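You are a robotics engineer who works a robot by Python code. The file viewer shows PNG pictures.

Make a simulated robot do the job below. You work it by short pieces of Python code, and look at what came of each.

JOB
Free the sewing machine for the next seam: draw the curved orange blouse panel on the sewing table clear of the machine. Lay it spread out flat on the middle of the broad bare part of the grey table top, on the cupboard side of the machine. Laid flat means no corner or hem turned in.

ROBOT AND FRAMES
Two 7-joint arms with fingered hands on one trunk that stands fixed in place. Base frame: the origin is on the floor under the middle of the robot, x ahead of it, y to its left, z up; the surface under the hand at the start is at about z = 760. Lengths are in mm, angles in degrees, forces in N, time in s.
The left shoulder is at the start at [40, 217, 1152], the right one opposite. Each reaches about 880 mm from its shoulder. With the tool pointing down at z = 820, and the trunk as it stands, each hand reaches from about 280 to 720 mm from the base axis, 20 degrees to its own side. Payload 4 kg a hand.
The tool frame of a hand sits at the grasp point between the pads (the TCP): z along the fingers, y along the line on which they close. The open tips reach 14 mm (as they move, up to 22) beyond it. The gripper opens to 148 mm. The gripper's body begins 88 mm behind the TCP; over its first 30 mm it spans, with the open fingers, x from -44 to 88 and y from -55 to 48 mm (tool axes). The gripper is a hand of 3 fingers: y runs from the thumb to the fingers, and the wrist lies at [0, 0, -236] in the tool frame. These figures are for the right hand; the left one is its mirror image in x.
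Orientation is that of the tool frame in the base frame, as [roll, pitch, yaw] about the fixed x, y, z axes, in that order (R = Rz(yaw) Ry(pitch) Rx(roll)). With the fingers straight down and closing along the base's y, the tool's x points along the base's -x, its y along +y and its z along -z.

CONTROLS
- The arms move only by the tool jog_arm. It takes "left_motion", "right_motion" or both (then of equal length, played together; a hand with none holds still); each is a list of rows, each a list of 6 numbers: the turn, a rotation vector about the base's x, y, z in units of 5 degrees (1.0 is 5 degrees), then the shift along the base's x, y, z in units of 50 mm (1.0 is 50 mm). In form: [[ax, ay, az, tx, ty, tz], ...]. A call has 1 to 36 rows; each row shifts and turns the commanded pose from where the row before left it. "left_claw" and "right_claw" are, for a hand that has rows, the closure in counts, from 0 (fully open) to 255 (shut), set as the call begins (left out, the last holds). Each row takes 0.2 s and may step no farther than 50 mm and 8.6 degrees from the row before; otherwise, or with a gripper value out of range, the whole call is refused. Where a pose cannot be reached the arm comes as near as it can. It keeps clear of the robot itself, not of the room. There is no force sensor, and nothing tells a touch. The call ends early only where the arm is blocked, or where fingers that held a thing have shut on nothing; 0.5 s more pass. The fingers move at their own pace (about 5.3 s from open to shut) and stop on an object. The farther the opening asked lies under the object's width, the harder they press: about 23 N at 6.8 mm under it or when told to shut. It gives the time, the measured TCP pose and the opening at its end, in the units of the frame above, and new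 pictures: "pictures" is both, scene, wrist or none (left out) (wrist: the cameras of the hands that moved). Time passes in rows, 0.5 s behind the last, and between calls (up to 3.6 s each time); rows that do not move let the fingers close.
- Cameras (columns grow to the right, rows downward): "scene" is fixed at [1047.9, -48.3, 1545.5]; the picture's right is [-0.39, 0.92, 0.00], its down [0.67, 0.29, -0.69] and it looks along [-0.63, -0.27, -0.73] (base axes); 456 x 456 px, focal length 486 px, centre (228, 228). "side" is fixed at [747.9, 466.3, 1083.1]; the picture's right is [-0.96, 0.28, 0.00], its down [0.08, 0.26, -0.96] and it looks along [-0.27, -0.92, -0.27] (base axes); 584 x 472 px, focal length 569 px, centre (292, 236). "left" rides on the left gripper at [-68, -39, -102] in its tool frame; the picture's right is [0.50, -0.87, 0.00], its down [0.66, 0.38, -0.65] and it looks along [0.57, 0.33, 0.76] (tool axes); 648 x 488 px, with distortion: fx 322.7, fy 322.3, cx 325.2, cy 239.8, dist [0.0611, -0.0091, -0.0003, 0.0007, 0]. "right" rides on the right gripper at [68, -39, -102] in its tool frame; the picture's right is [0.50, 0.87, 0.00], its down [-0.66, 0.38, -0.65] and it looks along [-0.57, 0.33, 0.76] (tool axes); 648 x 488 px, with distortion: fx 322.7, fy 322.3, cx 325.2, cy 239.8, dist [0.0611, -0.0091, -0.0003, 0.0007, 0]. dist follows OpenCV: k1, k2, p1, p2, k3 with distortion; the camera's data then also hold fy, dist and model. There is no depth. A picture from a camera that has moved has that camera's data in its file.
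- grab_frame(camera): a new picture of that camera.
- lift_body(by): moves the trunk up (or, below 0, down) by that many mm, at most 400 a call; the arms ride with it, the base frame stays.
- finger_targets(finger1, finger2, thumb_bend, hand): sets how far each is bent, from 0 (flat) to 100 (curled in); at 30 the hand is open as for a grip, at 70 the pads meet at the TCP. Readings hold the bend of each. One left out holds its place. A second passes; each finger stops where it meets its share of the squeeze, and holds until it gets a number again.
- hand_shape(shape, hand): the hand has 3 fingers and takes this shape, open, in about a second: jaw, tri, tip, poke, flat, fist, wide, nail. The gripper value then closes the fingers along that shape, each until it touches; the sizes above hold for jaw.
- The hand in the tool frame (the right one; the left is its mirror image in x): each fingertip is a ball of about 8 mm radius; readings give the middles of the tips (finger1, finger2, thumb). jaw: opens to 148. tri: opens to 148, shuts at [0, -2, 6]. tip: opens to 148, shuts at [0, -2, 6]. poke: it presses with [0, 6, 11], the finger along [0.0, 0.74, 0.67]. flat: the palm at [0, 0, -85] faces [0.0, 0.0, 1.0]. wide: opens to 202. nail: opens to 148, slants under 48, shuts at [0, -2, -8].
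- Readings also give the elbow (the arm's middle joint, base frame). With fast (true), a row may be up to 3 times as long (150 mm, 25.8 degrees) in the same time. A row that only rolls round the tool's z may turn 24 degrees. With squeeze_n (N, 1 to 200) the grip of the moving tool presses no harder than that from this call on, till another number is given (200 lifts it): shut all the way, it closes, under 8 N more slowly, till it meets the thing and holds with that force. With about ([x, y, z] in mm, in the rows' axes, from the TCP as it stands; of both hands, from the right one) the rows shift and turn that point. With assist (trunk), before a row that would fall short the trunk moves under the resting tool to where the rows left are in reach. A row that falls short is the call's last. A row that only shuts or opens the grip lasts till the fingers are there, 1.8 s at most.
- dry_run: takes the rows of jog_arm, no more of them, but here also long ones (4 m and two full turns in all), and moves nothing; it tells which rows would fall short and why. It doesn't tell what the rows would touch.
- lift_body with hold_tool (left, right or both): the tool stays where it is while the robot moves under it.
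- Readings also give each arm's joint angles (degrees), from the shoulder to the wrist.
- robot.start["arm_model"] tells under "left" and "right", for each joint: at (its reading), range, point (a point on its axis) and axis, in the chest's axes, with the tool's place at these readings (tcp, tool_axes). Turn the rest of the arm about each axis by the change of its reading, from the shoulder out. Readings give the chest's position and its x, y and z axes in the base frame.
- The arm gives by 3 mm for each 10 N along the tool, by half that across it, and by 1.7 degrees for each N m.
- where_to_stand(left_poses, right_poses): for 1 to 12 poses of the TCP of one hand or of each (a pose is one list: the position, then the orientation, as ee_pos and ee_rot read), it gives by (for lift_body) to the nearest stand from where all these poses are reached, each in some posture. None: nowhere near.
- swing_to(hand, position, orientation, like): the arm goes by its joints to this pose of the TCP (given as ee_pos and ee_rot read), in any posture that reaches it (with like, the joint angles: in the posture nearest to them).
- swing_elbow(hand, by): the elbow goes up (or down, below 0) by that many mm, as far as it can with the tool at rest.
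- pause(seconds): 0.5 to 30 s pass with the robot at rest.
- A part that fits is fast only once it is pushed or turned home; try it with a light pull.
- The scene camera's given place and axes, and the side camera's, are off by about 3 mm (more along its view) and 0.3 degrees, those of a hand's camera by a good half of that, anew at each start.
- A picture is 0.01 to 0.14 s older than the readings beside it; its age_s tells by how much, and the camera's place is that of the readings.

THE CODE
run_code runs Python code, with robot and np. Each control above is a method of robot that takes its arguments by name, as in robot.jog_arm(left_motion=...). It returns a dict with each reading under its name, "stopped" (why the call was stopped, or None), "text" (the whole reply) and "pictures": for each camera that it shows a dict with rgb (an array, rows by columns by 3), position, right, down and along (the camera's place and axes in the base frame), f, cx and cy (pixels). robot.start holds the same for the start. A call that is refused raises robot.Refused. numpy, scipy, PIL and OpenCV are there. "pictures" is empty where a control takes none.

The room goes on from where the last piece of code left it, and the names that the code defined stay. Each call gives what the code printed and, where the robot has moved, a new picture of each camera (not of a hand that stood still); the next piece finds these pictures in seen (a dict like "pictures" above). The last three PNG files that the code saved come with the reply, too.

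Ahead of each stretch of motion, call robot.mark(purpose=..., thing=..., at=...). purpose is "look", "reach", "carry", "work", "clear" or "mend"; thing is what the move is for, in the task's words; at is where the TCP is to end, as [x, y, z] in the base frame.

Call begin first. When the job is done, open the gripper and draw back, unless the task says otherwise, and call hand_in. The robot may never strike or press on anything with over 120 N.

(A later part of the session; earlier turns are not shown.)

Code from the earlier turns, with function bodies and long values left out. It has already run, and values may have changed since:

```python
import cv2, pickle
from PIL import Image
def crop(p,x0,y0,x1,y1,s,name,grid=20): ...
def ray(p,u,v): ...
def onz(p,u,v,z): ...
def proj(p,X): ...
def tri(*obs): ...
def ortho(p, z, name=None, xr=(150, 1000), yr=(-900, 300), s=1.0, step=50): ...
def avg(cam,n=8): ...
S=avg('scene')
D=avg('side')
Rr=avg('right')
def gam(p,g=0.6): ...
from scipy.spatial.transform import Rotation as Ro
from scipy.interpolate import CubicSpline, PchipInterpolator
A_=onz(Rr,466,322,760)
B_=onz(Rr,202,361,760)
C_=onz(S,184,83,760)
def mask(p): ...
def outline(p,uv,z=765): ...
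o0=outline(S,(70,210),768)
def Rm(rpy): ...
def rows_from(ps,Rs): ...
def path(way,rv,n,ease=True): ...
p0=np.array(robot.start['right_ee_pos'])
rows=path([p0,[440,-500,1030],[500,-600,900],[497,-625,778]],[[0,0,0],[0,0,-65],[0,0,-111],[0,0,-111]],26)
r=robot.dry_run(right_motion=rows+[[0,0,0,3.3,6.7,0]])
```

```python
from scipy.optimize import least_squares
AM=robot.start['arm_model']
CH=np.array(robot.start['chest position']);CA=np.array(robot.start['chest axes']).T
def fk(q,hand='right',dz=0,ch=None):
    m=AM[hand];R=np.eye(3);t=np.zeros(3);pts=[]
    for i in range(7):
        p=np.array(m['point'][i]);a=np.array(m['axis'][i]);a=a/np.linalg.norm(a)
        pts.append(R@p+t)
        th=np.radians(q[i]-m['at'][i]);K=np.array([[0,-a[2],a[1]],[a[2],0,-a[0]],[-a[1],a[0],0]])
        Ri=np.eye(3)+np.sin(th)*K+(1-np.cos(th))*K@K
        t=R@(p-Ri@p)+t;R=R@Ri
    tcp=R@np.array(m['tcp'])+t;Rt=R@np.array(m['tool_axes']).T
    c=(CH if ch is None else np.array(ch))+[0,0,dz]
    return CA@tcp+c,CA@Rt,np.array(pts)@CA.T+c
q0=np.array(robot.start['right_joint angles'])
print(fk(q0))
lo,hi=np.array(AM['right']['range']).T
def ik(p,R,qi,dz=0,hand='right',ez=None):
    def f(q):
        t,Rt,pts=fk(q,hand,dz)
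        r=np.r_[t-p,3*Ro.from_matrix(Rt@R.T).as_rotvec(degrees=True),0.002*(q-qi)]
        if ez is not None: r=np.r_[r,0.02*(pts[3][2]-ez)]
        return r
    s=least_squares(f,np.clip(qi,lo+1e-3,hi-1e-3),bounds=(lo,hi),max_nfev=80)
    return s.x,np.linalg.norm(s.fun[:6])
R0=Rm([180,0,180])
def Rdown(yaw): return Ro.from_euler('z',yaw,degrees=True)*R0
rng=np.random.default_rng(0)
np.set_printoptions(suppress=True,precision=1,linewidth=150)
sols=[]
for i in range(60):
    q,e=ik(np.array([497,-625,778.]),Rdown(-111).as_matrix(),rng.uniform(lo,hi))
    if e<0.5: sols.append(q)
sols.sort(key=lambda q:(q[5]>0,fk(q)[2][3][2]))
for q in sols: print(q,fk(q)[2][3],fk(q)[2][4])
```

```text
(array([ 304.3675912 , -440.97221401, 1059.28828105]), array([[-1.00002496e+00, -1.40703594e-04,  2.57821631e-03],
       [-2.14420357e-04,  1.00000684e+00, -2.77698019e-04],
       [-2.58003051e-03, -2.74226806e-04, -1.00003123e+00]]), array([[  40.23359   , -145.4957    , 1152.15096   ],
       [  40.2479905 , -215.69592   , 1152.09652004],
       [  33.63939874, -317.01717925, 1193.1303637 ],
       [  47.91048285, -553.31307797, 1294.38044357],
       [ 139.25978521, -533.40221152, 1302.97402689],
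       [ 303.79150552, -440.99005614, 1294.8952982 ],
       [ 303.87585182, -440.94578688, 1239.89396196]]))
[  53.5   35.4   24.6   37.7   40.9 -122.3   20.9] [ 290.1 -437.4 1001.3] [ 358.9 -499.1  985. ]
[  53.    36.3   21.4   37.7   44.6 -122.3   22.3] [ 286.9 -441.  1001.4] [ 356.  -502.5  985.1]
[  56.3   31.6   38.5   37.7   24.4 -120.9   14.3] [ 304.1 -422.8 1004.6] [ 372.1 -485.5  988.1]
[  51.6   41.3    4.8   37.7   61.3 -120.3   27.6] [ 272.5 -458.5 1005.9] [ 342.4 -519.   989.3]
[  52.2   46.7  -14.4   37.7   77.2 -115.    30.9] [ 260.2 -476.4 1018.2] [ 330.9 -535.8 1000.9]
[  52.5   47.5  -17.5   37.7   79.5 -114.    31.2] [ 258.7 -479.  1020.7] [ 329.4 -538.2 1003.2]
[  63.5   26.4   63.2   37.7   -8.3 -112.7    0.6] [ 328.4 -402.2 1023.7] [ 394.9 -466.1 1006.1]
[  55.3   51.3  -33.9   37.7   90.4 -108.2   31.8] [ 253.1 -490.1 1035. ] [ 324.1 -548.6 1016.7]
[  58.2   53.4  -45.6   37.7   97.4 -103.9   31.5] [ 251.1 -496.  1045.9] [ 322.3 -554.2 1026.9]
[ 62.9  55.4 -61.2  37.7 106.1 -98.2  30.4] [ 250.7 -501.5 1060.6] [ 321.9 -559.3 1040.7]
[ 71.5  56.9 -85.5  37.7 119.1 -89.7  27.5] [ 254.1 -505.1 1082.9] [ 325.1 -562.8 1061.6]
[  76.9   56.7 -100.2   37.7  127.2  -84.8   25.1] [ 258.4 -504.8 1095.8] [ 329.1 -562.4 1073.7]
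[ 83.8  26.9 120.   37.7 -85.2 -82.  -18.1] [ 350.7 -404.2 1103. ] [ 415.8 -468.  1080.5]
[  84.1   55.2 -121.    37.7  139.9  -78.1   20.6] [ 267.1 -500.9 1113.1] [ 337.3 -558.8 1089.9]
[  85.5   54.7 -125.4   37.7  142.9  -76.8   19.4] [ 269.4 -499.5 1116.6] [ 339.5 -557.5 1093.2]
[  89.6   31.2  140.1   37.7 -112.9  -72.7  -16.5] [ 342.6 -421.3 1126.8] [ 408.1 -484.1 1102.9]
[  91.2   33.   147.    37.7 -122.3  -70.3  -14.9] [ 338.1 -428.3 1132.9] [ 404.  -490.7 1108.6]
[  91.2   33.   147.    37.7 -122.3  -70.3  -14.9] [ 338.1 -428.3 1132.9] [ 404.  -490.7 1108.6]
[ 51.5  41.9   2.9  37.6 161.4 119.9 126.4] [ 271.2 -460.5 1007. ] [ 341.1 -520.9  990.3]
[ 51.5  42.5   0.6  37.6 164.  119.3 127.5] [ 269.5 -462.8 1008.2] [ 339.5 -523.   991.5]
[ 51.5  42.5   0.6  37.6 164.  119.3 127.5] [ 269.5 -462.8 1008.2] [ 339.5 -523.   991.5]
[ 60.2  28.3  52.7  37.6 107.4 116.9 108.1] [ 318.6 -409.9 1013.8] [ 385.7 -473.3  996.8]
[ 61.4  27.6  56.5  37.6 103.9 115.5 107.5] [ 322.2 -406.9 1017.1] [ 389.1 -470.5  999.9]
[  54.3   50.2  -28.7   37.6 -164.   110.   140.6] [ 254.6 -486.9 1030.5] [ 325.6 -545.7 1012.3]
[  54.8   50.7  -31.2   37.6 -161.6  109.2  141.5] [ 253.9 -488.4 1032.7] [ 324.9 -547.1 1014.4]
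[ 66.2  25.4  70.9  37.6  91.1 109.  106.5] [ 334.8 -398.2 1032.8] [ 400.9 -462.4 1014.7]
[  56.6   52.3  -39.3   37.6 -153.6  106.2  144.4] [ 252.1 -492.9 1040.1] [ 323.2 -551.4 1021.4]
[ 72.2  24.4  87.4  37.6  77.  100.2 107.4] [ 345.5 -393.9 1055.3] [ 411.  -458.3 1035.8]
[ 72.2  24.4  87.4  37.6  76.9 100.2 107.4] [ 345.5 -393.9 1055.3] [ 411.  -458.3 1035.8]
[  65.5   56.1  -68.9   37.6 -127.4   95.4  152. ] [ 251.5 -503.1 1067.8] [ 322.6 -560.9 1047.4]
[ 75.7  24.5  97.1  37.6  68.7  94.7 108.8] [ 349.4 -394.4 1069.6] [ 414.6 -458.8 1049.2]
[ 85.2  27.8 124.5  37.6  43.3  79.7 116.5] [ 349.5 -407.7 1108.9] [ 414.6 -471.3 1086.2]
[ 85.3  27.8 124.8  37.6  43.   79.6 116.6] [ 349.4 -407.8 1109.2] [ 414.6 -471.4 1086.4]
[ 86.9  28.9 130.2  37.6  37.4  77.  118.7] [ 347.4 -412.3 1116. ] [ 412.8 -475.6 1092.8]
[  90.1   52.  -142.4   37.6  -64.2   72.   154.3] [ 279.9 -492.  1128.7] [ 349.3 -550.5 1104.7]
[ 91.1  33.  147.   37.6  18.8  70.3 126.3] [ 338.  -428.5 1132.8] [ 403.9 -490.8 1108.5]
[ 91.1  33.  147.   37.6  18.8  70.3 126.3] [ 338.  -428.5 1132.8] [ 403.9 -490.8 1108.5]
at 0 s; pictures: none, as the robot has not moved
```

```python
def segd(P,a,b):
    a=np.array(a,float);b=np.array(b,float);t=np.clip((P-a)@(b-a)/((b-a)@(b-a)),0,1)
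    return np.linalg.norm(P-(a+np.outer(t,b-a)),axis=1)
CAPS=[([350,-565,820],[350,-565,950],38),([350,-565,930],[190,-725,930],42),([220,-693,950],[220,-693,995],15),([360,-570,917],[395,-600,917],15),([150,-765,915],[151,-764,915],85),([365,-575,858],[385,-596,820],6),([340,-800,832],[290,-850,832],50)]
def clear(P): return min((segd(P,a,b)-r).min() for a,b,r in CAPS)
HP=np.array([[71,41,6],[-71,41,6],[0,-82,6],[70,40,-40],[-70,40,-40],[0,-80,-40],[75,-43,-102],[0,0,-120]])
def clr(q):
    t,R,pts=fk(q)
    arm=np.vstack([np.linspace(pts[3],pts[4],5),np.linspace(pts[4],pts[5],8),np.linspace(pts[5],t-R[:,2]*100,6)])
    return clear(HP@R.T+t)-15,clear(arm)-50
for tgt,ez in [([510,-600,960],1220),([510,-600,1000],1240),([520,-560,980],1220),([510,-610,920],1200)]:
    q,e=ik(np.array(tgt,float),Rdown(99).as_matrix(),np.array([90,58,-110,45,-80,85,-55.]),ez=ez)
    print(tgt,q,e,fk(q)[2][3])
    for s in np.linspace(0,1,9):
        qq=q0+(q-q0)*s;t,R,pts=fk(qq);print('   ',t,(R[:,2]*100).round(),pts[3],np.round(clr(qq)))
```

```text
[510, -600, 960] [ 113.4   57.4 -130.6   50.5  -97.7   99.3  -52.4] 5.202194998626836e-05 [ 246.2 -511.1 1219.9]
    [ 304.4 -441.  1059.3] [   0.   -0. -100.] [  47.9 -553.3 1294.4] [ 67. 160.]
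    [ 314.4 -475.7 1028.9] [  3.  16. -99.] [  33.4 -569.8 1246.1] [ 14. 108.]
    [ 330.2 -496.3  987.3] [  5.  29. -96.] [  38.8 -579.2 1198.7] [-42.  53.]
    [ 353.5 -503.3  942.9] [  5.  39. -92.] [  62.2 -581.4 1159.5] [-12.   0.]
    [ 382.9 -502.2  904.3] [  3.  43. -90.] [  98.9 -577.  1134.7] [ -8. -31.]
    [ 415.9 -502.7  879.2] [ -1.  42. -91.] [ 142.6 -566.8 1128.2] [-37. -16.]
    [ 450.3 -515.5  874.6] [ -3.  34. -94.] [ 186.2 -551.7 1141.3] [-15.  18.]
    [ 483.6 -547.7  898.5] [ -3.  20. -98.] [ 222.8 -532.8 1173. ] [20. 57.]
    [ 510. -600.  960.] [   0.   -0. -100.] [ 246.2 -511.1 1219.9] [ 58. 109.]
[510, -600, 1000] [ 118.3   55.7 -133.3   48.2  -98.6  104.7  -56.2] 4.428465271984256e-05 [ 247.3 -505.1 1239.9]
    [ 304.4 -441.  1059.3] [   0.   -0. -100.] [  47.9 -553.3 1294.4] [ 67. 160.]
    [ 313.6 -476.2 1029.6] [  3.  16. -99.] [  32.9 -570.2 1244.7] [ 14. 108.]
    [ 329.5 -496.   988.7] [  5.  30. -95.] [  39.4 -579.5 1196.1] [-42.  54.]
    [ 353.9 -501.3  945.9] [  4.  40. -91.] [  65.1 -581.3 1157. ] [-12.   2.]
    [ 385.  -498.7  910.7] [  1.  45. -89.] [ 104.4 -576.1 1134.1] [ -3. -24.]
    [ 419.7 -498.9  890.9] [ -2.  44. -90.] [ 150.  -564.7 1131.3] [-37.  -6.]
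    [ 455.2 -512.5  893.6] [ -5.  35. -93.] [ 194.  -548.4 1149.7] [-12.  29.]
    [ 487.9 -546.4  927.1] [ -4.  21. -98.] [ 228.5 -528.2 1187.3] [19. 73.]
    [ 510. -600. 1000.] [   0.   -0. -100.] [ 247.3 -505.1 1239.9] [ 67. 134.]
[520, -560, 980] [ 112.4   58.2 -119.9   57.6 -108.1  105.9  -46.5] 0.00010101777846551118 [ 244.8 -512.1 1220.1]
    [ 304.4 -441.  1059.3] [   0.   -0. -100.] [  47.9 -553.3 1294.4] [ 67. 160.]
    [ 314.8 -475.1 1033.5] [  4.  13. -99.] [  33.3 -569.5 1247.3] [ 20. 114.]
    [ 331.2 -495.5  997.5] [  7.  25. -97.] [  38.2 -578.9 1201. ] [-29.  65.]
    [ 355.4 -502.3  959.2] [  7.  34. -94.] [  60.9 -581.4 1162.6] [-13.  19.]
    [ 386.5 -499.9  926.6] [  5.  38. -92.] [  96.8 -577.5 1138.1] [ 5. -7.]
    [ 421.6 -496.7  906.5] [  1.  37. -93.] [ 140.  -567.7 1131.3] [-36.   3.]
    [ 457.9 -501.5  904.6] [ -2.  31. -95.] [ 183.4 -553.  1143.7] [-9. 37.]
    [ 492.3 -521.8  926.9] [ -2.  18. -98.] [ 220.3 -534.1 1174.4] [23. 77.]
    [ 520. -560.  980.] [   0.    0. -100.] [ 244.8 -512.1 1220.1] [ 86. 126.]
[510, -610, 920] [ 107.8   57.3 -130.7   47.8  -93.4   93.6  -52.5] 2.534751769894088e-05 [ 252.7 -510.5 1199.9]
    [ 304.4 -441.  1059.3] [   0.   -0. -100.] [  47.9 -553.3 1294.4] [ 67. 160.]
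    [ 315.6 -475.6 1026.2] [  3.  16. -99.] [  34.6 -569.9 1246.1] [ 10. 105.]
    [ 331.5 -497.2  981.4] [  5.  30. -95.] [  40.1 -579.2 1198.4] [-45.  46.]
    [ 353.7 -505.4  932.7] [  5.  40. -92.] [  62.7 -581.4 1158.4] [-12. -11.]
    [ 381.1 -505.8  888.6] [  3.  44. -90.] [  98.5 -576.9 1131.5] [-16. -45.]
    [ 412.  -507.7  857.2] [ -0.  43. -90.] [ 141.6 -566.5 1121.8] [-37. -26.]
    [ 445.  -521.9  845.8] [ -3.  35. -93.] [ 185.8 -551.3 1130.6] [-22.   7.]
    [ 479.1 -555.8  863.3] [ -3.  21. -98.] [ 224.7 -532.3 1157.5] [25. 36.]
    [ 510. -610.  920.] [   0.   -0. -100.] [ 252.7 -510.5 1199.9] [53. 90.]
at 0 s; pictures: none, as the robot has not moved
```

```python
res=[]
for x in (400,450,500):
  for y in (-540,-480,-420):
    for z in (1040,1090,1140):
      for ez in (1150,1200,1250):
        tgt=np.array([x,y,z],float)
        q,e=ik(tgt,Rdown(70).as_matrix(),np.array([90,65,-80,75,-110,115,-25.]),ez=ez)
        if e>0.5: continue
        Q=[q0+(q-q0)*s for s in np.linspace(0,1,13)]
        c=np.min([clr(a) for a in Q],0);T=np.array([fk(a)[0] for a in Q])
        res.append((c.min(),tgt,ez,q,T[:,2].min(),np.linalg.norm(np.diff(T,axis=0),axis=1).sum()))
res.sort(key=lambda a:-a[0])
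for a in res[:40]: print(round(a[0]),a[1],a[2],a[3],round(a[4]),round(a[5]))
for yaw in (99,-21,-141):
    rows=path([p0,[440,-500,1030],[500,-600,900],[497,-625,785]],[[0,0,0],[0,0,yaw*.6],[0,0,yaw],[0,0,yaw]],26)
    print(robot.dry_run(right_motion=rows)['text'])
print(robot.where_to_stand(right_poses=[[497,-625,785]+list(Rdown(99).as_euler('xyz',degrees=True)),[660,-295,785]+list(Rdown(99).as_euler('xyz',degrees=True))]))
```

```text
33 [ 400. -540. 1090.] 1150 [ 107.1   75.3  -78.7   86.1 -161.5  164.   -42.3] 1029 223
32 [ 400. -540. 1040.] 1150 [  80.3   76.4  -53.7   90.3 -162.4  159.4  -37.4] 1022 198
25 [ 400. -540. 1090.] 1200 [ 112.6   75.5  -85.9   86.1 -154.1  157.6  -36.5] 1025 222
23 [ 450. -540. 1140.] 1150 [ 119.4   64.   -91.3   68.2 -161.5  164.   -49.5] 1016 309
23 [ 450. -540. 1140.] 1200 [ 119.4   64.   -91.3   68.2 -161.5  164.   -49.5] 1016 309
21 [ 450. -540. 1090.] 1150 [ 103.6   67.4  -75.5   74.6 -164.   161.4  -44.5] 1016 271
19 [ 450. -540. 1090.] 1200 [ 104.8   67.5  -77.4   74.6 -161.4  159.3  -42.6] 1015 270
19 [ 400. -540. 1140.] 1150 [ 130.1   71.3 -101.7   80.3 -155.9  164.   -44.5] 1025 263
19 [ 400. -540. 1140.] 1200 [ 130.1   71.3 -101.7   80.3 -155.9  164.   -44.5] 1025 264
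16 [ 400. -480. 1090.] 1150 [ 103.6   73.3  -74.2   96.1 -156.6  164.   -29. ] 1028 204
15 [ 450. -480. 1090.] 1150 [ 100.7   66.   -71.9   85.2 -162.   164.   -33.8] 1016 256
14 [ 450. -540. 1140.] 1250 [ 122.8   63.9  -97.    68.2 -153.   157.2  -43.4] 1012 310
14 [ 400. -480. 1040.] 1150 [  81.5   74.4  -55.4  100.3 -156.1  157.9  -22.9] 1017 181
13 [ 500. -480. 1140.] 1150 [ 112.4   55.3  -83.3   65.5 -162.8  164.   -42.9] 1006 347
13 [ 500. -480. 1140.] 1200 [ 112.4   55.3  -83.4   65.5 -162.8  164.   -43. ] 1006 347
12 [ 400. -420. 1140.] 1150 [ 119.    66.9  -86.1   98.5 -147.   164.   -18. ] 1030 230
12 [ 400. -420. 1140.] 1200 [ 119.    66.9  -86.1   98.5 -147.   164.   -18. ] 1030 230
11 [ 400. -480. 1140.] 1150 [ 125.5   70.1  -95.    90.5 -151.   164.   -31. ] 1029 239
11 [ 400. -480. 1140.] 1200 [ 125.5   70.1  -95.    90.5 -151.   164.   -31. ] 1029 239
11 [ 400. -420. 1090.] 1150 [  99.9   69.3  -69.2  104.  -152.5  164.   -16. ] 1025 201
10 [ 450. -480. 1040.] 1150 [  84.1   66.9  -57.6   89.4 -163.2  159.7  -29.1] 1005 237
9 [ 450. -480. 1090.] 1200 [ 104.    66.3  -76.9   85.2 -154.6  157.6  -28. ] 1014 252
9 [ 400. -480. 1090.] 1200 [ 109.8   73.7  -82.3   96.1 -147.9  156.1  -22.1] 1024 201
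9 [ 400. -420. 1090.] 1200 [ 105.8   69.9  -77.   104.  -143.   154.9   -8.3] 1022 197
9 [ 400. -420. 1140.] 1250 [ 125.8   66.8  -95.4   98.5 -135.7  153.4   -9.5] 1027 229
9 [ 400. -540. 1140.] 1250 [ 135.6   70.8 -109.7   80.3 -146.3  155.8  -37.4] 1020 266
8 [ 450. -480. 1140.] 1150 [ 117.4   63.2  -88.1   79.3 -156.3  164.   -36. ] 1019 287
8 [ 450. -480. 1140.] 1200 [ 117.4   63.2  -88.1   79.3 -156.3  164.   -36. ] 1019 287
7 [ 450. -540. 1040.] 1150 [  86.5   68.9  -60.1   79.1 -164.   156.3  -38.9] 1007 248
6 [ 500. -480. 1140.] 1250 [ 114.9   55.4  -88.    65.5 -154.5  157.6  -37.1] 1003 345
4 [ 500. -480. 1090.] 1200 [ 100.7   58.2  -72.6   72.  -163.2  159.7  -36.3] 1002 313
4 [ 500. -480. 1090.] 1150 [ 100.4   58.2  -72.1   72.  -164.   160.3  -36.9] 1002 314
4 [ 400. -420. 1090.] 1250 [ 132.7   69.1 -112.2  104.  -119.   130.8    6.7] 1006 218
4 [ 400. -420. 1040.] 1150 [  83.    70.4  -56.7  108.2 -151.2  156.8   -9.1] 1010 183
3 [ 400. -480. 1140.] 1250 [ 132.1   69.7 -104.1   90.5 -140.4  154.4  -23.1] 1024 241
3 [ 450. -420. 1090.] 1150 [  98.8   62.7  -69.3   93.2 -158.   164.   -21.4] 1014 254
2 [ 450. -420. 1140.] 1150 [ 114.    60.5  -83.    87.6 -152.5  164.   -23.5] 1020 280
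2 [ 450. -420. 1140.] 1200 [ 114.1   60.5  -83.1   87.6 -152.5  164.   -23.5] 1020 280
2 [ 400. -420. 1040.] 1250 [ 137.5   69.8 -126.7  108.2 -111.2  114.7   15.9] 981 225
1 [ 500. -420. 1090.] 1150 [  98.    55.5  -68.9   80.7 -164.   163.9  -28.1] 1001 314
right hand would fall short: row 20, 21, 22, 23, 24, 25, 26 (row 20: joint 1 at its end (1 is at the shoulder); short by 4.0 mm and 0.0 degrees; another posture of the arm reaches the last pose; with assist the robot looks for a place from which the rows are in reach)
right fingertips at the last pose, as now bent (base frame): [[466.0, -701.0, 780.0], [444.0, -561.0, 780.0], [576.0, -611.0, 780.0]]
right hand would fall short: row 20, 21, 22, 23, 24, 25, 26 (row 20: joint 1 at its end (1 is at the shoulder); short by 4.0 mm and 0.0 degrees; another posture of the arm reaches the last pose; with assist the robot looks for a place from which the rows are in reach)
right fingertips at the last pose, as now bent (base frame): [[444.0, -561.0, 780.0], [576.0, -611.0, 780.0], [466.0, -701.0, 780.0]]
right hand would fall short: row 20, 21, 22, 23, 24, 25, 26 (row 20: joint 1, 7 at its end (1 is at the shoulder); short by 9.0 mm and 0.0 degrees; another posture of the arm reaches the last pose; with assist the robot looks for a place from which the rows are in reach)
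right fingertips at the last pose, as now bent (base frame): [[576.0, -611.0, 780.0], [466.0, -701.0, 780.0], [444.0, -561.0, 780.0]]
{'stopped': None, 'text': 'by: None', 'by': None, 'pictures': {}}
at 0 s; pictures: scene, side
```

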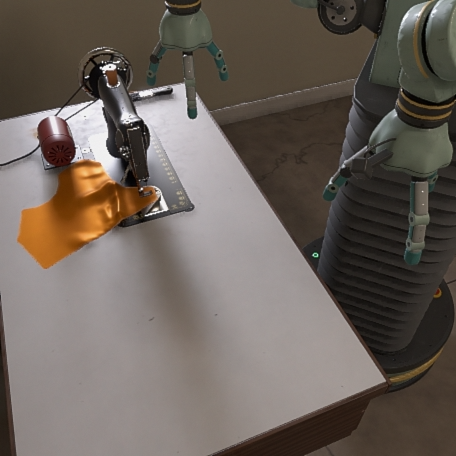

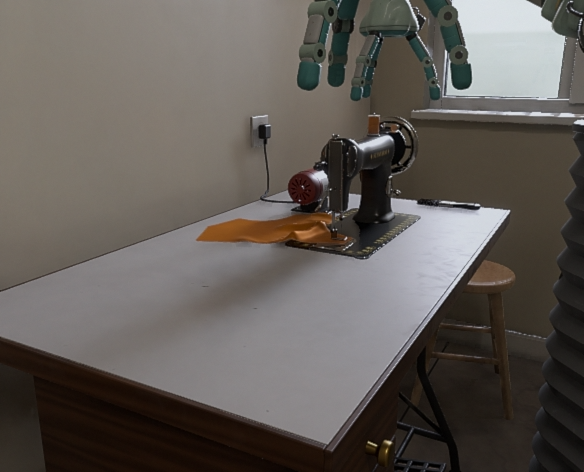

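```python
for p in ([497,-625,785],[485,-610,785],[660,-295,785],[640,-295,785],[620,-300,785]):
    print(p,robot.where_to_stand(right_poses=[p+list(Rdown(99).as_euler('xyz',degrees=True))])['text'],ik(np.array(p,float),Rdown(99).as_matrix(),np.array([90,58,-120,45,-80,85,-55.]),ez=1115))
qg,e=ik(np.array([497,-625,785.]),Rdown(99).as_matrix(),np.array([90,58,-120,45,-80,85,-55.]),ez=1120)
def cost(q):
    Q=[q0+(q-q0)*s for s in np.linspace(0,1,9)]
    F=[fk(a) for a in Q];c=np.array([min(clr(a)) for a in Q])
    T=np.array([f[0] for f in F]);Z=np.array([f[1][:,2] for f in F])
    yaw=Ro.from_matrix(F[-1][1]@R0.as_matrix().T).as_rotvec(degrees=True)[2]
    return np.r_[5*np.maximum(0,64-c),30*Z[:,:2].ravel(),0.15*(T[-1]-[440,-520,1060]),0.3*(yaw-40),np.maximum(0,abs(q[4:6])-148)*2,np.maximum(0,q[1]-76)*3,0.1*(q[0]-120)]
s=least_squares(cost,np.array([115,76,-80,90,-145,140,0.]));qs=s.x
print(qs,qg)
for s_ in np.linspace(0,1,9):
    qq=q0+(qs-q0)*s_;t,R,pts=fk(qq);print('   ',t,(R[:,2]*100).round(),pts[3],np.round(clr(qq)),Ro.from_matrix(R@R0.as_matrix().T).as_rotvec(degrees=True))
```

```text
[497, -625, 785] by: None (array([  84.1,   56.1, -117.8,   38.7,  -88.1,   79.9,  -53.2]), np.float64(5.837408408365863e-05))
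[485, -610, 785] by: -100.0 (array([  82. ,   61.4, -107.7,   50.3,  -99.9,   81.3,  -45.3]), np.float64(0.00016093422170885028))
[660, -295, 785] by: None (array([  87.7,   15. , -141.5,   28.4,  -64.2,   77.7,  -27.3]), np.float64(0.0014626153252894345))
[640, -295, 785] by: -100.0 (array([  86. ,   24.7, -116.2,   44.3,  -94.8,   80.7,  -15.1]), np.float64(0.00017052250940945761))
[620, -300, 785] by: -100.0 (array([  85.4,   30.2, -110.7,   54.5, -102.9,   81.7,   -9.3]), np.float64(0.00021012382982254084))
[  77.4   78.4  -38.3   88.3 -149.4  149.7   12.8] [  86.1   55.4 -123.7   38.7  -83.    78.   -53.4]
    [ 304.4 -441.  1059.3] [   0.   -0. -100.] [  47.9 -553.3 1294.4] [ 67. 160.] [-0.  -0.1  0. ]
    [ 312.2 -472.1 1066.3] [   6.    0. -100.] [  35.1 -563.5 1267.4] [ 63. 151.] [ 0.2 -3.6  1.8]
    [ 319.5 -498.3 1069.7] [ 11.   1. -99.] [  30.4 -571.4 1239.7] [ 64. 144.] [ 0.6 -6.4  3.9]
    [ 328.2 -518.9 1070.7] [ 15.   3. -99.] [  33.6 -577.  1213.1] [ 67. 139.] [ 1.3 -8.7  6.4]
    [ 339.7 -533.7 1071. ] [ 18.   5. -98.] [  44.2 -580.2 1189.5] [ 71. 135.] [  2.2 -10.5   9.4]
    [ 354.3 -542.6 1072.6] [ 20.   8. -98.] [  61.2 -581.1 1170.8] [ 77. 133.] [  3.2 -12.1  13. ]
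    [ 372.  -546.  1077.5] [ 22.  10. -97.] [  83.1 -579.6 1158.2] [ 72. 137.] [  4.  -13.5  17. ]
    [ 392.1 -544.7 1087.3] [ 24.  12. -96.] [ 108.3 -575.8 1152.7] [ 71. 146.] [  4.5 -14.9  21.4]
    [ 413.3 -539.2 1103.2] [ 25.  14. -96.] [ 135.  -569.7 1155.1] [ 80. 154.] [  4.7 -16.3  26.1]
at 0 s; pictures: scene, side
```

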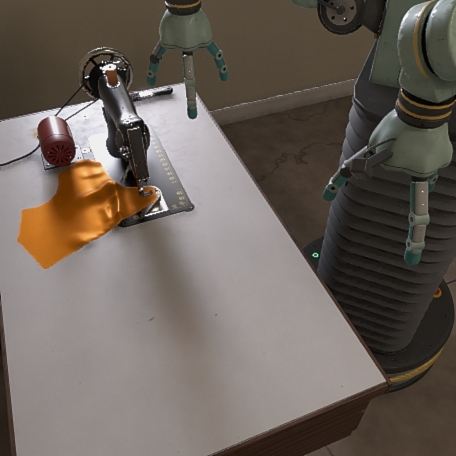

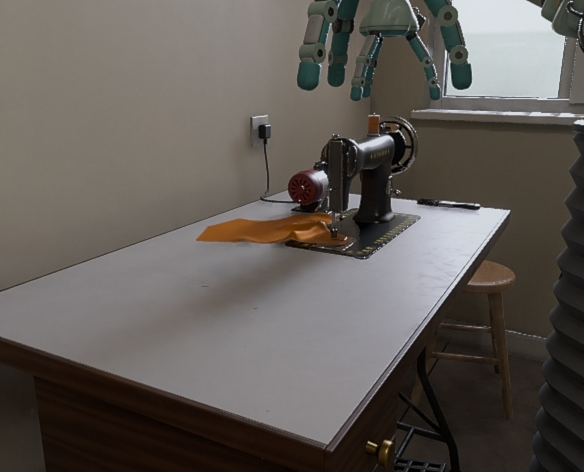

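```python
def minnorm(q,way,Rs):
    out=[]
    for p,R in zip(way,Rs):
        q,e=ik(p,R.as_matrix(),q);out.append(q)
    return out
from scipy.spatial.transform import Slerp
cand={}
for j1 in (100,120,140):
    s=least_squares(lambda x:cost(np.r_[j1,x]),np.array([78,40-j1,88,-145,145,0.]));qs=np.r_[j1,s.x];cand[j1]=qs
    print(qs)
    for s_ in np.linspace(0,1,6):
        qq=q0+(qs-q0)*s_;t,R,pts=fk(qq);print('   ',t,pts[3],np.round(clr(qq)),Ro.from_matrix(R@R0.as_matrix().T).as_rotvec(degrees=True))
    way=np.vstack([np.linspace(t,[510,-590,1020],8),np.linspace([510,-590,1020],[497,-625,785],8)])
    Rs=list(Slerp([0,1],Ro.concatenate([Ro.from_matrix(R),Rdown(99)]))(np.linspace(0,1,8)))+[Rdown(99)]*8
    o=minnorm(qs,way,Rs);print('  ->',o[-1],fk(o[-1])[2][3],clr(o[-1]))
```

```text
[ 100.    78.6  -62.7   83.6 -149.6  149.9   13.2]
    [ 304.4 -441.  1059.3] [  47.9 -553.3 1294.4] [ 67. 160.] [-0.  -0.1  0. ]
    [ 312.3 -497.2 1067. ] [  24.2 -569.1 1247.6] [ 63. 143.] [ 1.  -5.5  0.8]
    [ 325.  -534.6 1064.9] [  28.2 -578.5 1202.4] [ 65. 131.] [ 2.9 -8.8  3.7]
    [ 348.7 -553.7 1065.6] [  55.2 -581.3 1171.5] [ 73. 126.] [  4.4 -11.    8.8]
    [ 380.7 -559.6 1081.7] [  94.9 -577.9 1163.8] [ 71. 141.] [  4.6 -12.6  15.2]
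    [ 412.2 -558.8 1121. ] [ 134.6 -568.5 1182.8] [ 97. 176.] [  2.7 -14.   21.8]
  -> [  65.9   56.6  -68.5   38.7 -128.3   96.6  -58. ] [ 249.6 -505.3 1070.8] (np.float64(43.58092460984824), np.float64(8.435696820845152))
[ 120.    79.   -83.9   80.2 -149.6  150.     7.7]
    [ 304.4 -441.  1059.3] [  47.9 -553.3 1294.4] [ 67. 160.] [-0.  -0.1  0. ]
    [ 308.3 -504.  1065.2] [  17.9 -569.6 1244.6] [ 63. 140.] [ 1.6 -5.6  0.2]
    [ 320.1 -543.3 1059.1] [  22.4 -579.  1196.8] [ 64. 125.] [ 3.9 -8.8  3.6]
    [ 346.  -562.8 1060. ] [  53.  -581.5 1168.9] [ 73. 121.] [  5.2 -10.7   9.7]
    [ 378.  -572.4 1083.9] [  93.4 -577.8 1171.3] [ 73. 144.] [  4.1 -11.8  16.9]
    [ 400.5 -582.3 1137.6] [ 124.5 -568.5 1204.4] [114. 197.] [  0.1 -12.7  23. ]
  -> [  70.8   57.3  -81.8   38.7 -117.5   91.9  -55.7] [ 251.6 -507.1 1083.3] (np.float64(43.580923187035395), np.float64(16.886772747299062))
[ 140.    79.4 -102.4   79.7 -149.8  149.5   -7. ]
    [ 304.4 -441.  1059.3] [  47.9 -553.3 1294.4] [ 67. 160.] [-0.  -0.1  0. ]
    [ 305.1 -508.1 1065. ] [  11.8 -569.9 1241.5] [ 64. 140.] [ 1.8 -6.2  2.2]
    [ 317.7 -547.1 1057.6] [  17.  -579.3 1190.9] [ 64. 124.] [ 4.1 -9.9  8.5]
    [ 346.5 -566.2 1062.2] [  50.7 -581.7 1166.3] [ 71. 123.] [  4.4 -12.2  18. ]
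    [ 376.4 -580.1 1097.1] [  89.  -578.  1178.4] [ 82. 157.] [  1.3 -13.4  28. ]
    [ 384.7 -601.9 1164.3] [ 106.9 -569.3 1221.4] [145. 217.] [ -5.  -13.8  35.1]
  -> [  75.5   57.4  -94.1   38.7 -107.7   87.7  -54.2] [ 254.6 -507.3 1094.5] (np.float64(43.58092093612305), np.float64(24.506414406999937))
at 0 s; pictures: none, as the robot has not moved
```

```python
qs=cand[120].copy();qs[6]=-20
print([np.round(clr(q0+(qs-q0)*s_)) for s_ in np.linspace(0,1,11)])
t,R,pts=fk(qs)
def show(r):
    global last
    last=r
    print(r['stopped'],r['time'])
    for k in ('right_ee_pos','right_ee_rot','right_width','right_bend','right_fingertips','right_joint angles','right_elbow','chest position'): print(k,r.get(k))
    print('tips',tips(r))
def tips(r): return Rm(r['right_ee_rot']).apply(np.array(r['right_fingertips']))+r['right_ee_pos']
assert min(min(clr(q0+(qs-q0)*s_)) for s_ in np.linspace(0,1,21))>50
robot.mark(purpose='reach',thing='curved orange blouse panel',at=[497,-625,785])
r=robot.swing_to(hand='right',position=[float(x) for x in t],orientation=[float(x) for x in Ro.from_matrix(R).as_euler('xyz',degrees=True)],like=[float(x) for x in qs])
show(r);print(r['text'])
```

```text
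[array([ 67., 160.]), array([ 62., 149.]), array([ 62., 140.]), array([ 62., 132.]), array([ 63., 125.]), array([ 67., 121.]), array([ 70., 121.]), array([ 65., 129.]), array([ 71., 144.]), array([ 89., 168.]), array([119., 197.])]
None 5.5
right_ee_pos [400.5, -583.3, 1137.5]
right_ee_rot [-172.3, 9.7, -128.3]
right_width 148.1
right_bend [30.0, 30.0, 30.0]
right_fingertips [[71.0, 40.8, 6.6], [-71.0, 40.9, 5.8], [0.2, -81.8, 6.1]]
right_joint angles [117.8, 79.2, -80.1, 81.2, -153.3, 154.0, -22.5]
right_elbow [123.6, -569.2, 1199.4]
chest position [4.8, -2.0, 1151.0]
tips [[ 327.3 -612.1 1113.7]
 [ 413.8 -502.3 1138.4]
 [ 464.1 -634.9 1142.3]]
time: 5.5
left_ee_pos: [523.9, -34.2, 1084.2]
left_ee_rot: [179.8, -0.1, -179.9]
left_width: 148.1
left_shape: jaw
left_bend: [30.0, 30.0, 30.0]
left_fingertips: [[-70.4, 41.4, 5.8], [70.7, 40.3, 6.0], [0.2, -82.2, 5.3]]
left_joint angles: [111.9, 3.7, -94.0, 69.3, -108.0, 117.1, -63.3]
left_elbow: [379.0, 210.2, 1286.9]
right_ee_pos: [400.5, -583.3, 1137.5]
right_ee_rot: [-172.3, 9.7, -128.3]
right_width: 148.1
right_shape: jaw
right_bend: [30.0, 30.0, 30.0]
right_fingertips: [[71.0, 40.8, 6.6], [-71.0, 40.9, 5.8], [0.2, -81.8, 6.1]]
right_joint angles: [117.8, 79.2, -80.1, 81.2, -153.3, 154.0, -22.5]
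right_elbow: [123.6, -569.2, 1199.4]
trunk travel left (down, up): [-323.0, 183.0]
chest position: [4.8, -2.0, 1151.0]
chest axes: [[1.0, 0.0, -0.004], [0.0, 1.0, 0.0025], [0.004, -0.0025, 1.0]]
at 5 s; pictures: scene, right, side
```

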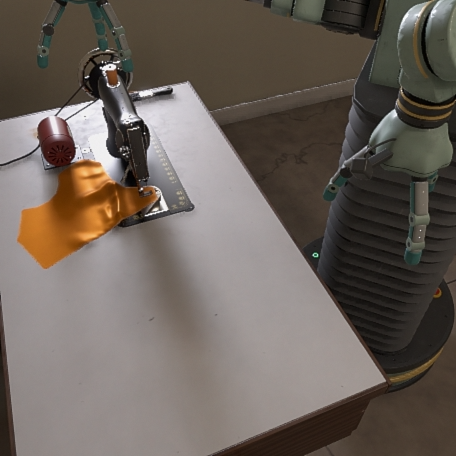

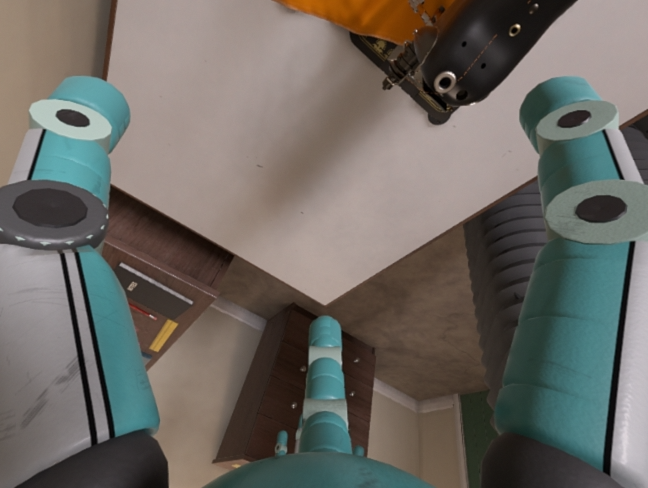

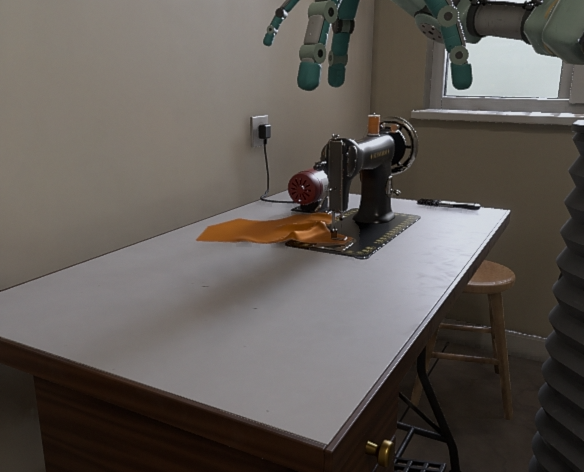

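```python
cp=np.array(last['right_ee_pos']);cR=Rm(last['right_ee_rot'])
def plan(way,Rs,n,ease=True):
    return path([cp]+list(way),[[0,0,0]]+[(R*cR.inv()).as_rotvec(degrees=True) for R in Rs],n,ease)
def go(way,Rs,n,ease=True,extra=0,**kw):
    global cp,cR
    rows=plan(way,Rs,n,ease)+[[0.]*6]*extra
    d=robot.dry_run(right_motion=rows)
    if 'would fall short' in d['text'] and 'no row' not in d['text']:
        print('NOT RUN',d['text']);return None
    r=robot.jog_arm(right_motion=rows,**kw)
    cp=np.array(way[-1],float);cR=Rs[-1];show(r);return r
print(robot.dry_run(right_motion=plan([[480,-612,1030],[497,-625,880],[497,-625,785]],[Rdown(85),Rdown(99),Rdown(99)],20))['text'])
r=go([[480,-612,1030],[497,-625,880]],[Rdown(85),Rdown(99)],15,right_claw=125)
```

```text
every row is in reach
right fingertips at the last pose, as now bent (base frame): [[467.0, -701.0, 779.0], [446.0, -560.0, 779.0], [578.0, -612.0, 780.0]]
None 8.9
right_ee_pos [497.3, -623.8, 877.7]
right_ee_rot [179.9, 0.2, -81.5]
right_width 76.1
right_bend [50.0, 50.0, 49.0]
right_fingertips [[40.2, 22.8, 4.5], [-40.2, 23.0, 5.9], [1.1, -46.2, 6.3]]
right_joint angles [85.8, 63.6, -89.9, 50.7, -121.6, 103.7, -53.9]
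right_elbow [228.1, -530.8, 1140.8]
chest position [5.4, -3.1, 1152.1]
tips [[ 480.7 -666.9  873.1]
 [ 468.6 -587.4  872. ]
 [ 543.1 -618.   871.3]]
at 9 s; pictures: scene, right, side
```

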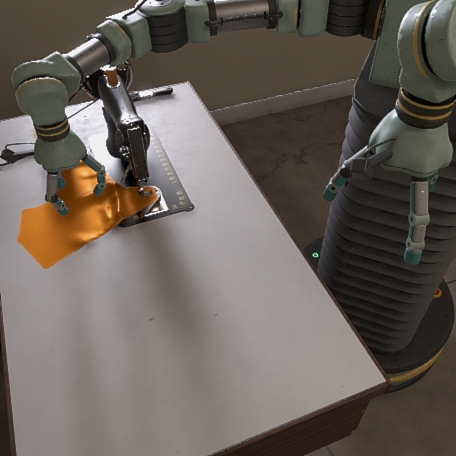

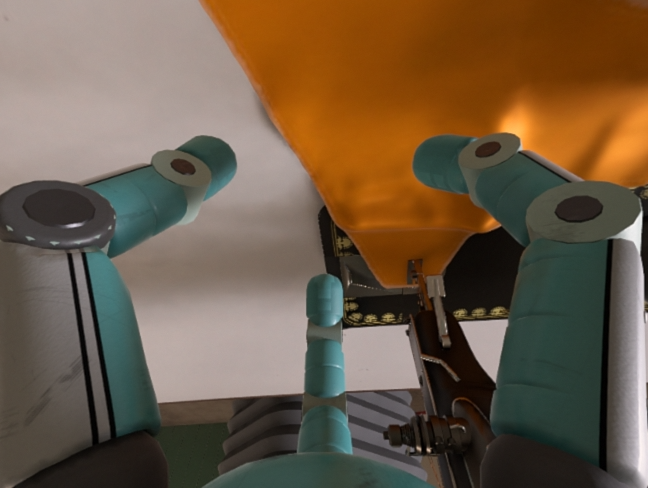

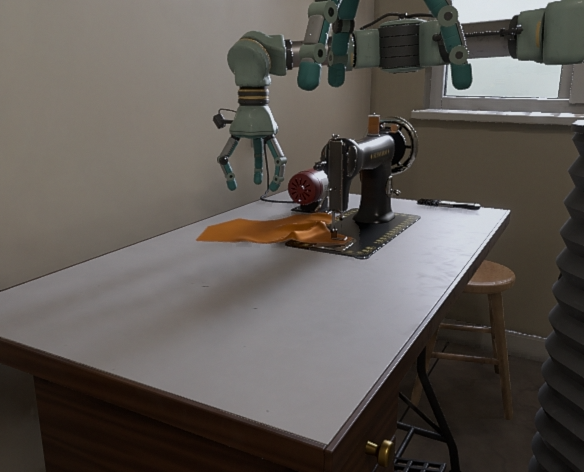

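```python
R2=avg('right',6);S2=avg('scene',4);D2=avg('side',4)
crop(gam(R2),360,220,480,320,9,'a.png',10)
ortho(gam(R2,0.8),763,'b.png',xr=(280,620),yr=(-840,-480),s=2.8)
crop(gam(D2,0.7),200,0,584,200,3,'c.png',20)
q=np.array(last['right_joint angles'])
o=minnorm(q,np.linspace(cp,[497,-625,774],6),[Rdown(99)]*6);print(o[-1],fk(o[-1])[2][3:6],clr(o[-1]))
for ez in (1170,1185,1200):
    q1,e=ik(cp,Rdown(99).as_matrix(),q,ez=ez)
    o=minnorm(q1,np.linspace(cp,[497,-625,774],6),[Rdown(99)]*6);print(q1,o[-1],fk(o[-1])[2][3:5],clr(o[-1]))
```

```text
[  70.9   56.4  -85.1   36.9 -113.7   89.3  -55.7] [[ 255.6 -503.4 1080.4]
 [ 326.  -561.6 1058.6]
 [ 497.  -625.1 1009.6]] (np.float64(43.76702496902975), np.float64(10.933117696601997))
[  99.2   60.3 -120.7   47.1  -98.1   91.7  -52.8] [  81.5   55.4 -115.    36.9  -88.9   79.7  -53.9] [[ 265.8 -500.7 1105.4]
 [ 335.7 -559.1 1082.3]] (np.float64(43.76702067381004), np.float64(28.699282224043102))
[ 104.4   58.2 -134.3   47.1  -86.9   86.5  -52.6] [  85.4   54.  -127.7   36.9  -77.6   75.8  -54.4] [[ 272.2 -497.  1115.1]
 [ 341.7 -555.6 1091.6]] (np.float64(43.76701851702899), np.float64(35.05396668861033))
[ 108.4   55.6 -147.    47.1  -75.4   81.7  -53.4] [  88.6   52.2 -139.5   36.9  -66.3   72.5  -55.7] [[ 279.2 -492.1 1123.4]
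 [ 348.4 -550.9 1099.4]] (np.float64(43.767016888848744), np.float64(40.35299489636503))
at 9 s; pictures: a.png, b.png, c.png
```

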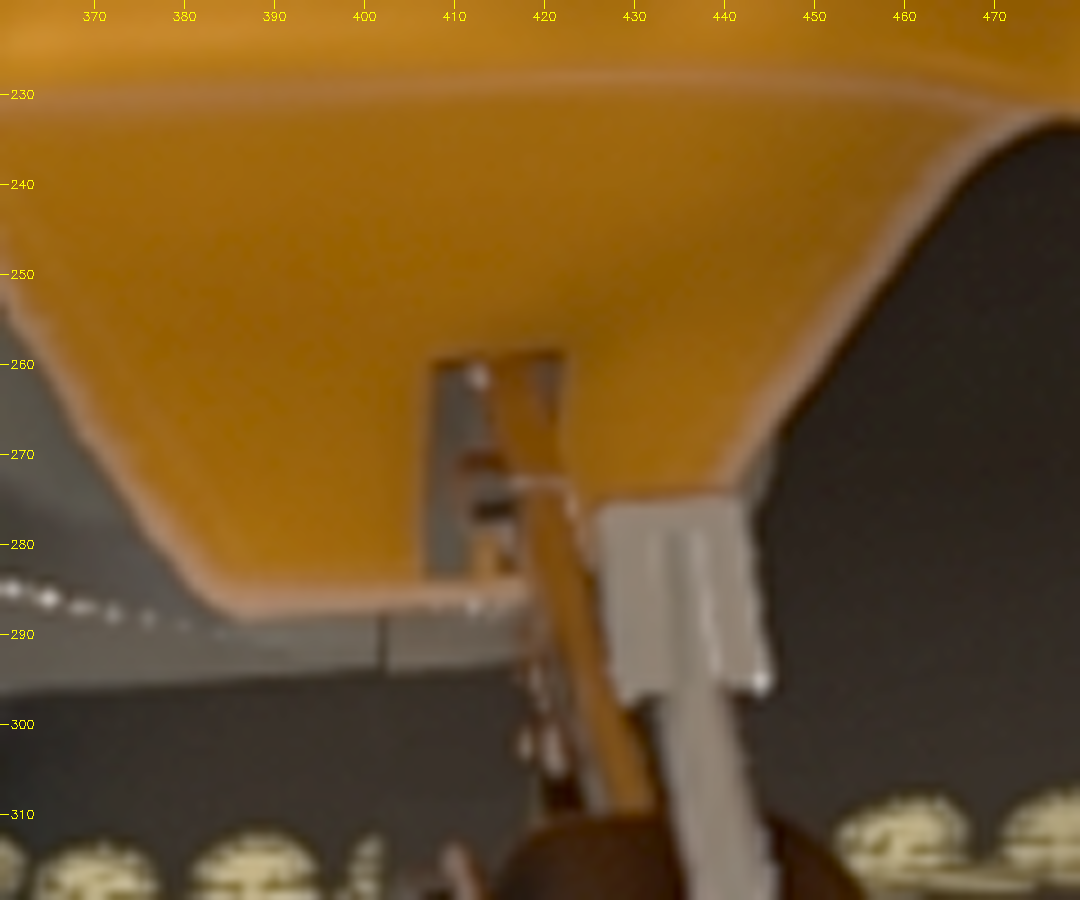

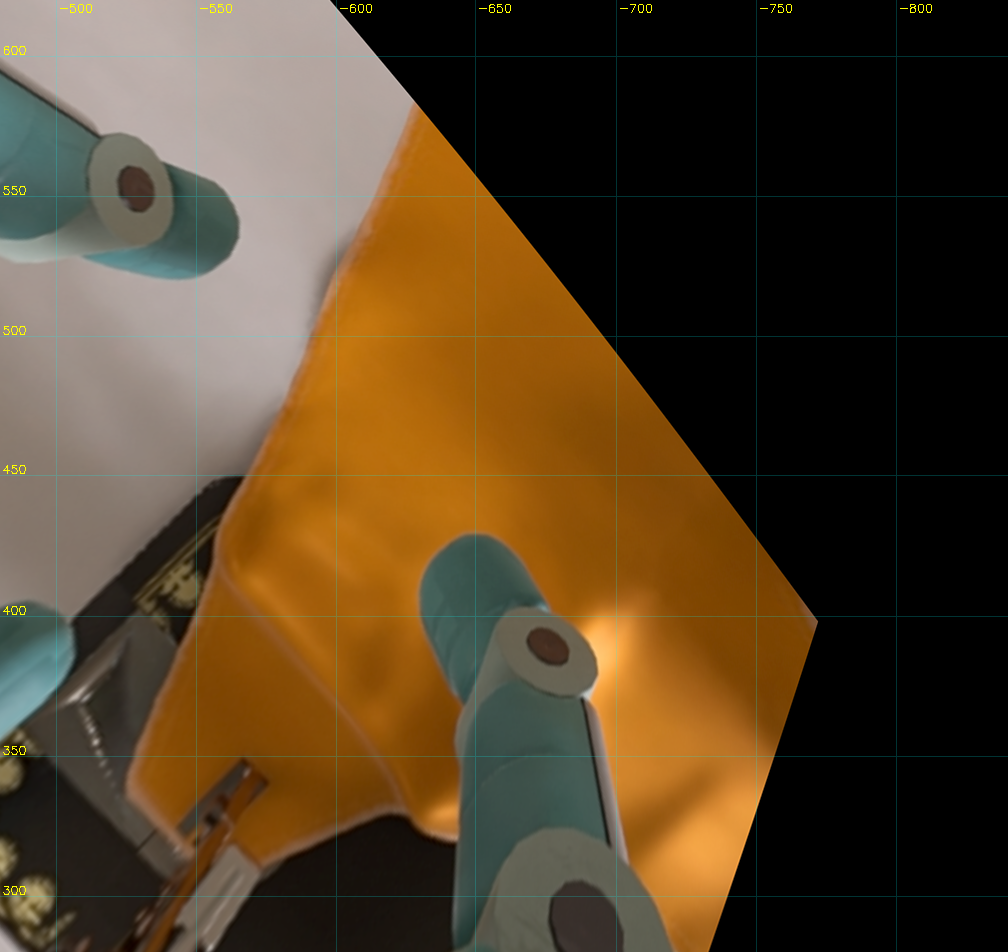

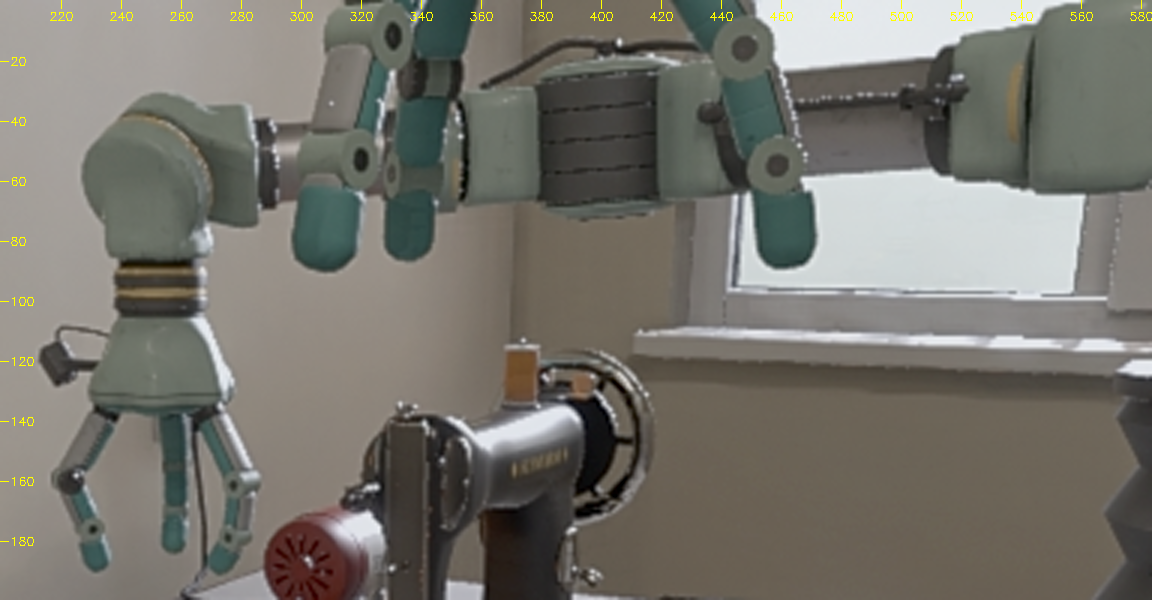

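```python
print('heel',tri((S,139.5,197),(D,330.5,238.5),(R2,407.5,259.5)),'corner',tri((S,157,197.5),(Rr,237.5,39),(R2,385,288)))
cp=np.array(last['right_ee_pos'])
r=go([[497,-633,786]],[Rdown(99)],7)
print(clr(np.array(last['right_joint angles'])))
```

```text
heel (array([ 358.3, -570.2,  767.3]), [1.0, 2.4, 3.3]) corner (array([ 342.3, -529.1,  767.1]), [2.8, 2.0, 1.3])
None 10.8
right_ee_pos [497.2, -633.8, 788.2]
right_ee_rot [-179.6, 0.4, -81.4]
right_width 76.1
right_bend [50.0, 50.0, 49.0]
right_fingertips [[40.2, 22.8, 4.5], [-40.2, 23.0, 5.9], [1.1, -46.2, 6.3]]
right_joint angles [73.0, 58.6, -85.8, 39.4, -114.2, 91.1, -55.5]
right_elbow [249.0, -514.1, 1091.6]
chest position [5.6, -3.0, 1152.1]
tips [[ 480.7 -676.9  783.3]
 [ 468.5 -597.4  782.4]
 [ 543.1 -627.9  782.2]]
(np.float64(40.06633437983311), np.float64(24.975737478875857))
at 11 s; pictures: scene, right, side
```

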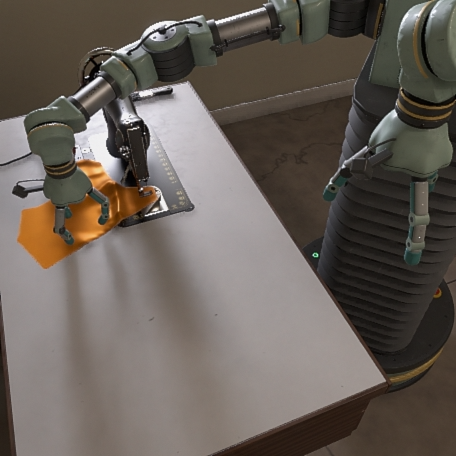

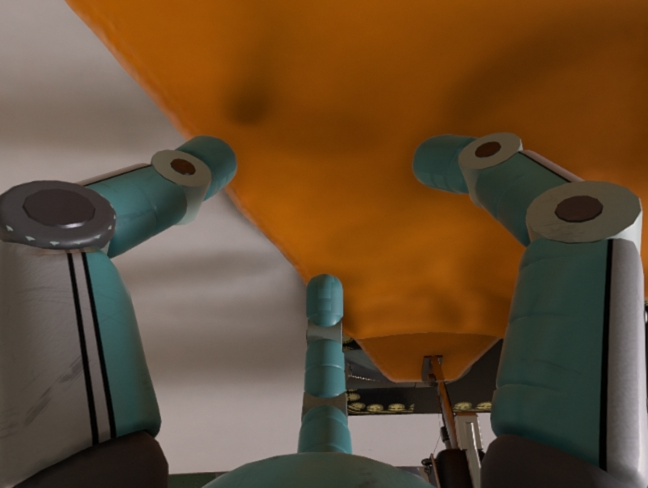

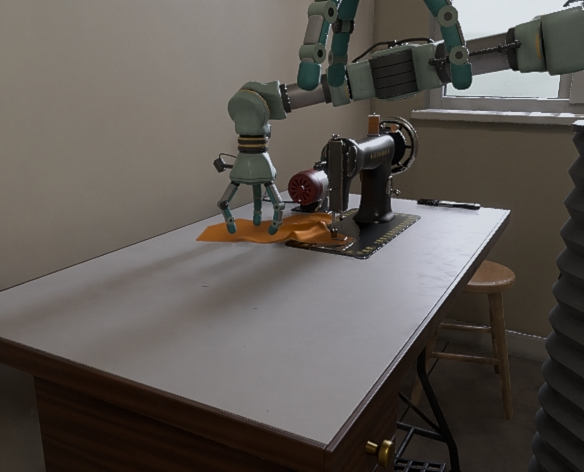

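```python
R3=seen['right']
cp=np.array([496.7,-634.2,788.3])
r=go([[496.7,-634.2,774]],[Rdown(99)],4)
```

```text
None 11.8
right_ee_pos [497.5, -634.1, 775.7]
right_ee_rot [-179.6, 0.3, -81.5]
right_width 76.1
right_bend [50.0, 50.0, 49.0]
right_fingertips [[40.2, 22.8, 4.5], [-40.2, 23.0, 5.9], [1.1, -46.2, 6.3]]
right_joint angles [71.4, 57.4, -85.2, 37.0, -113.3, 89.5, -56.1]
right_elbow [249.9, -507.3, 1083.7]
chest position [5.3, -2.8, 1152.1]
tips [[ 480.9 -677.2  770.8]
 [ 468.8 -597.7  769.9]
 [ 543.4 -628.3  769.7]]
at 12 s; pictures: scene, right, side
```

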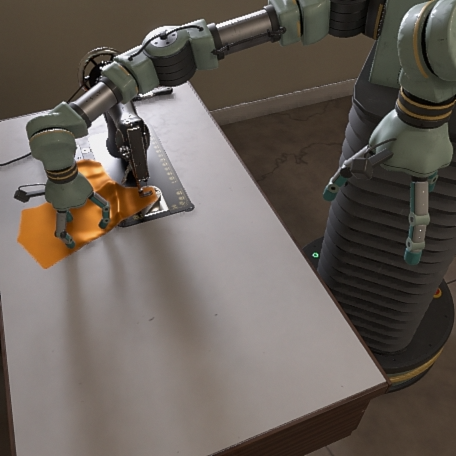

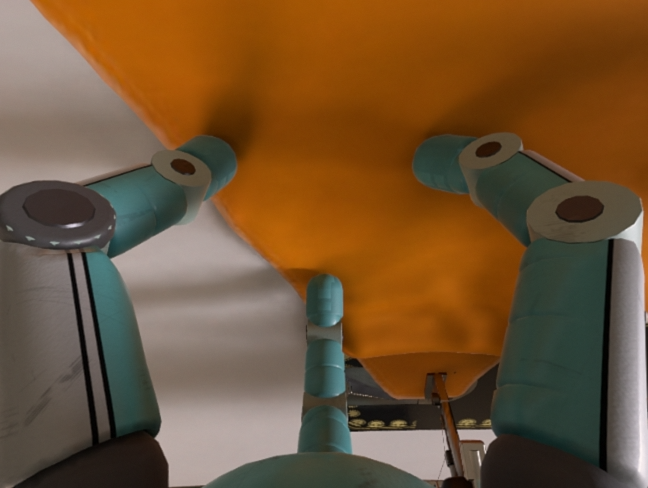

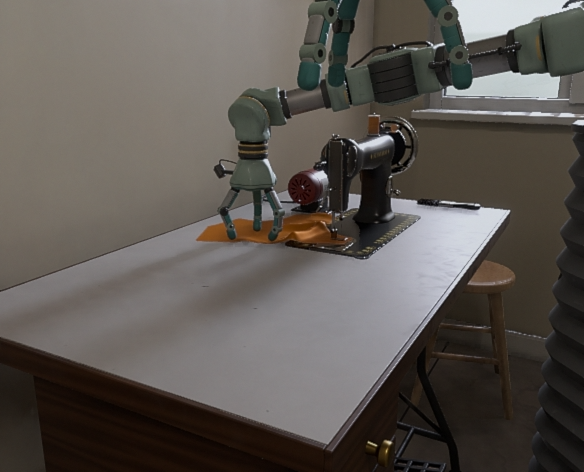

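```python
R4=avg('right',5);D4=avg('side',6);S4=avg('scene',5)
crop(gam(D4,0.7),190,200,310,260,9,'a.png',10)
crop(gam(R4,0.7),130,80,500,340,3,'b.png',20)
print(proj(D4,tips(last)),proj(R4,tips(last)),proj(R4,tips(last)*[1,1,0]+[0,0,762]))
d=np.abs(R4['rgb'].astype(int)-R3['rgb']).sum(2);Image.fromarray(np.clip(d*3,0,255).astype(np.uint8)).save('c.png')
print(fk(np.array(last['right_joint angles']))[0],fk(np.array([73.0, 58.6, -85.8, 39.4, -114.2, 91.1, -55.5]))[0])
```

```text
[[259.9 227.4]
 [274.9 237.2]
 [235.4 236.1]] [[433.5 158.1]
 [322.  285. ]
 [211.2 154. ]] [[427.9 147.2]
 [322.2 273.5]
 [216.8 144.6]]
[ 493.6 -631.8  779.7] [ 493.3 -630.6  792.4]
at 12 s; pictures: a.png, b.png, c.png
```

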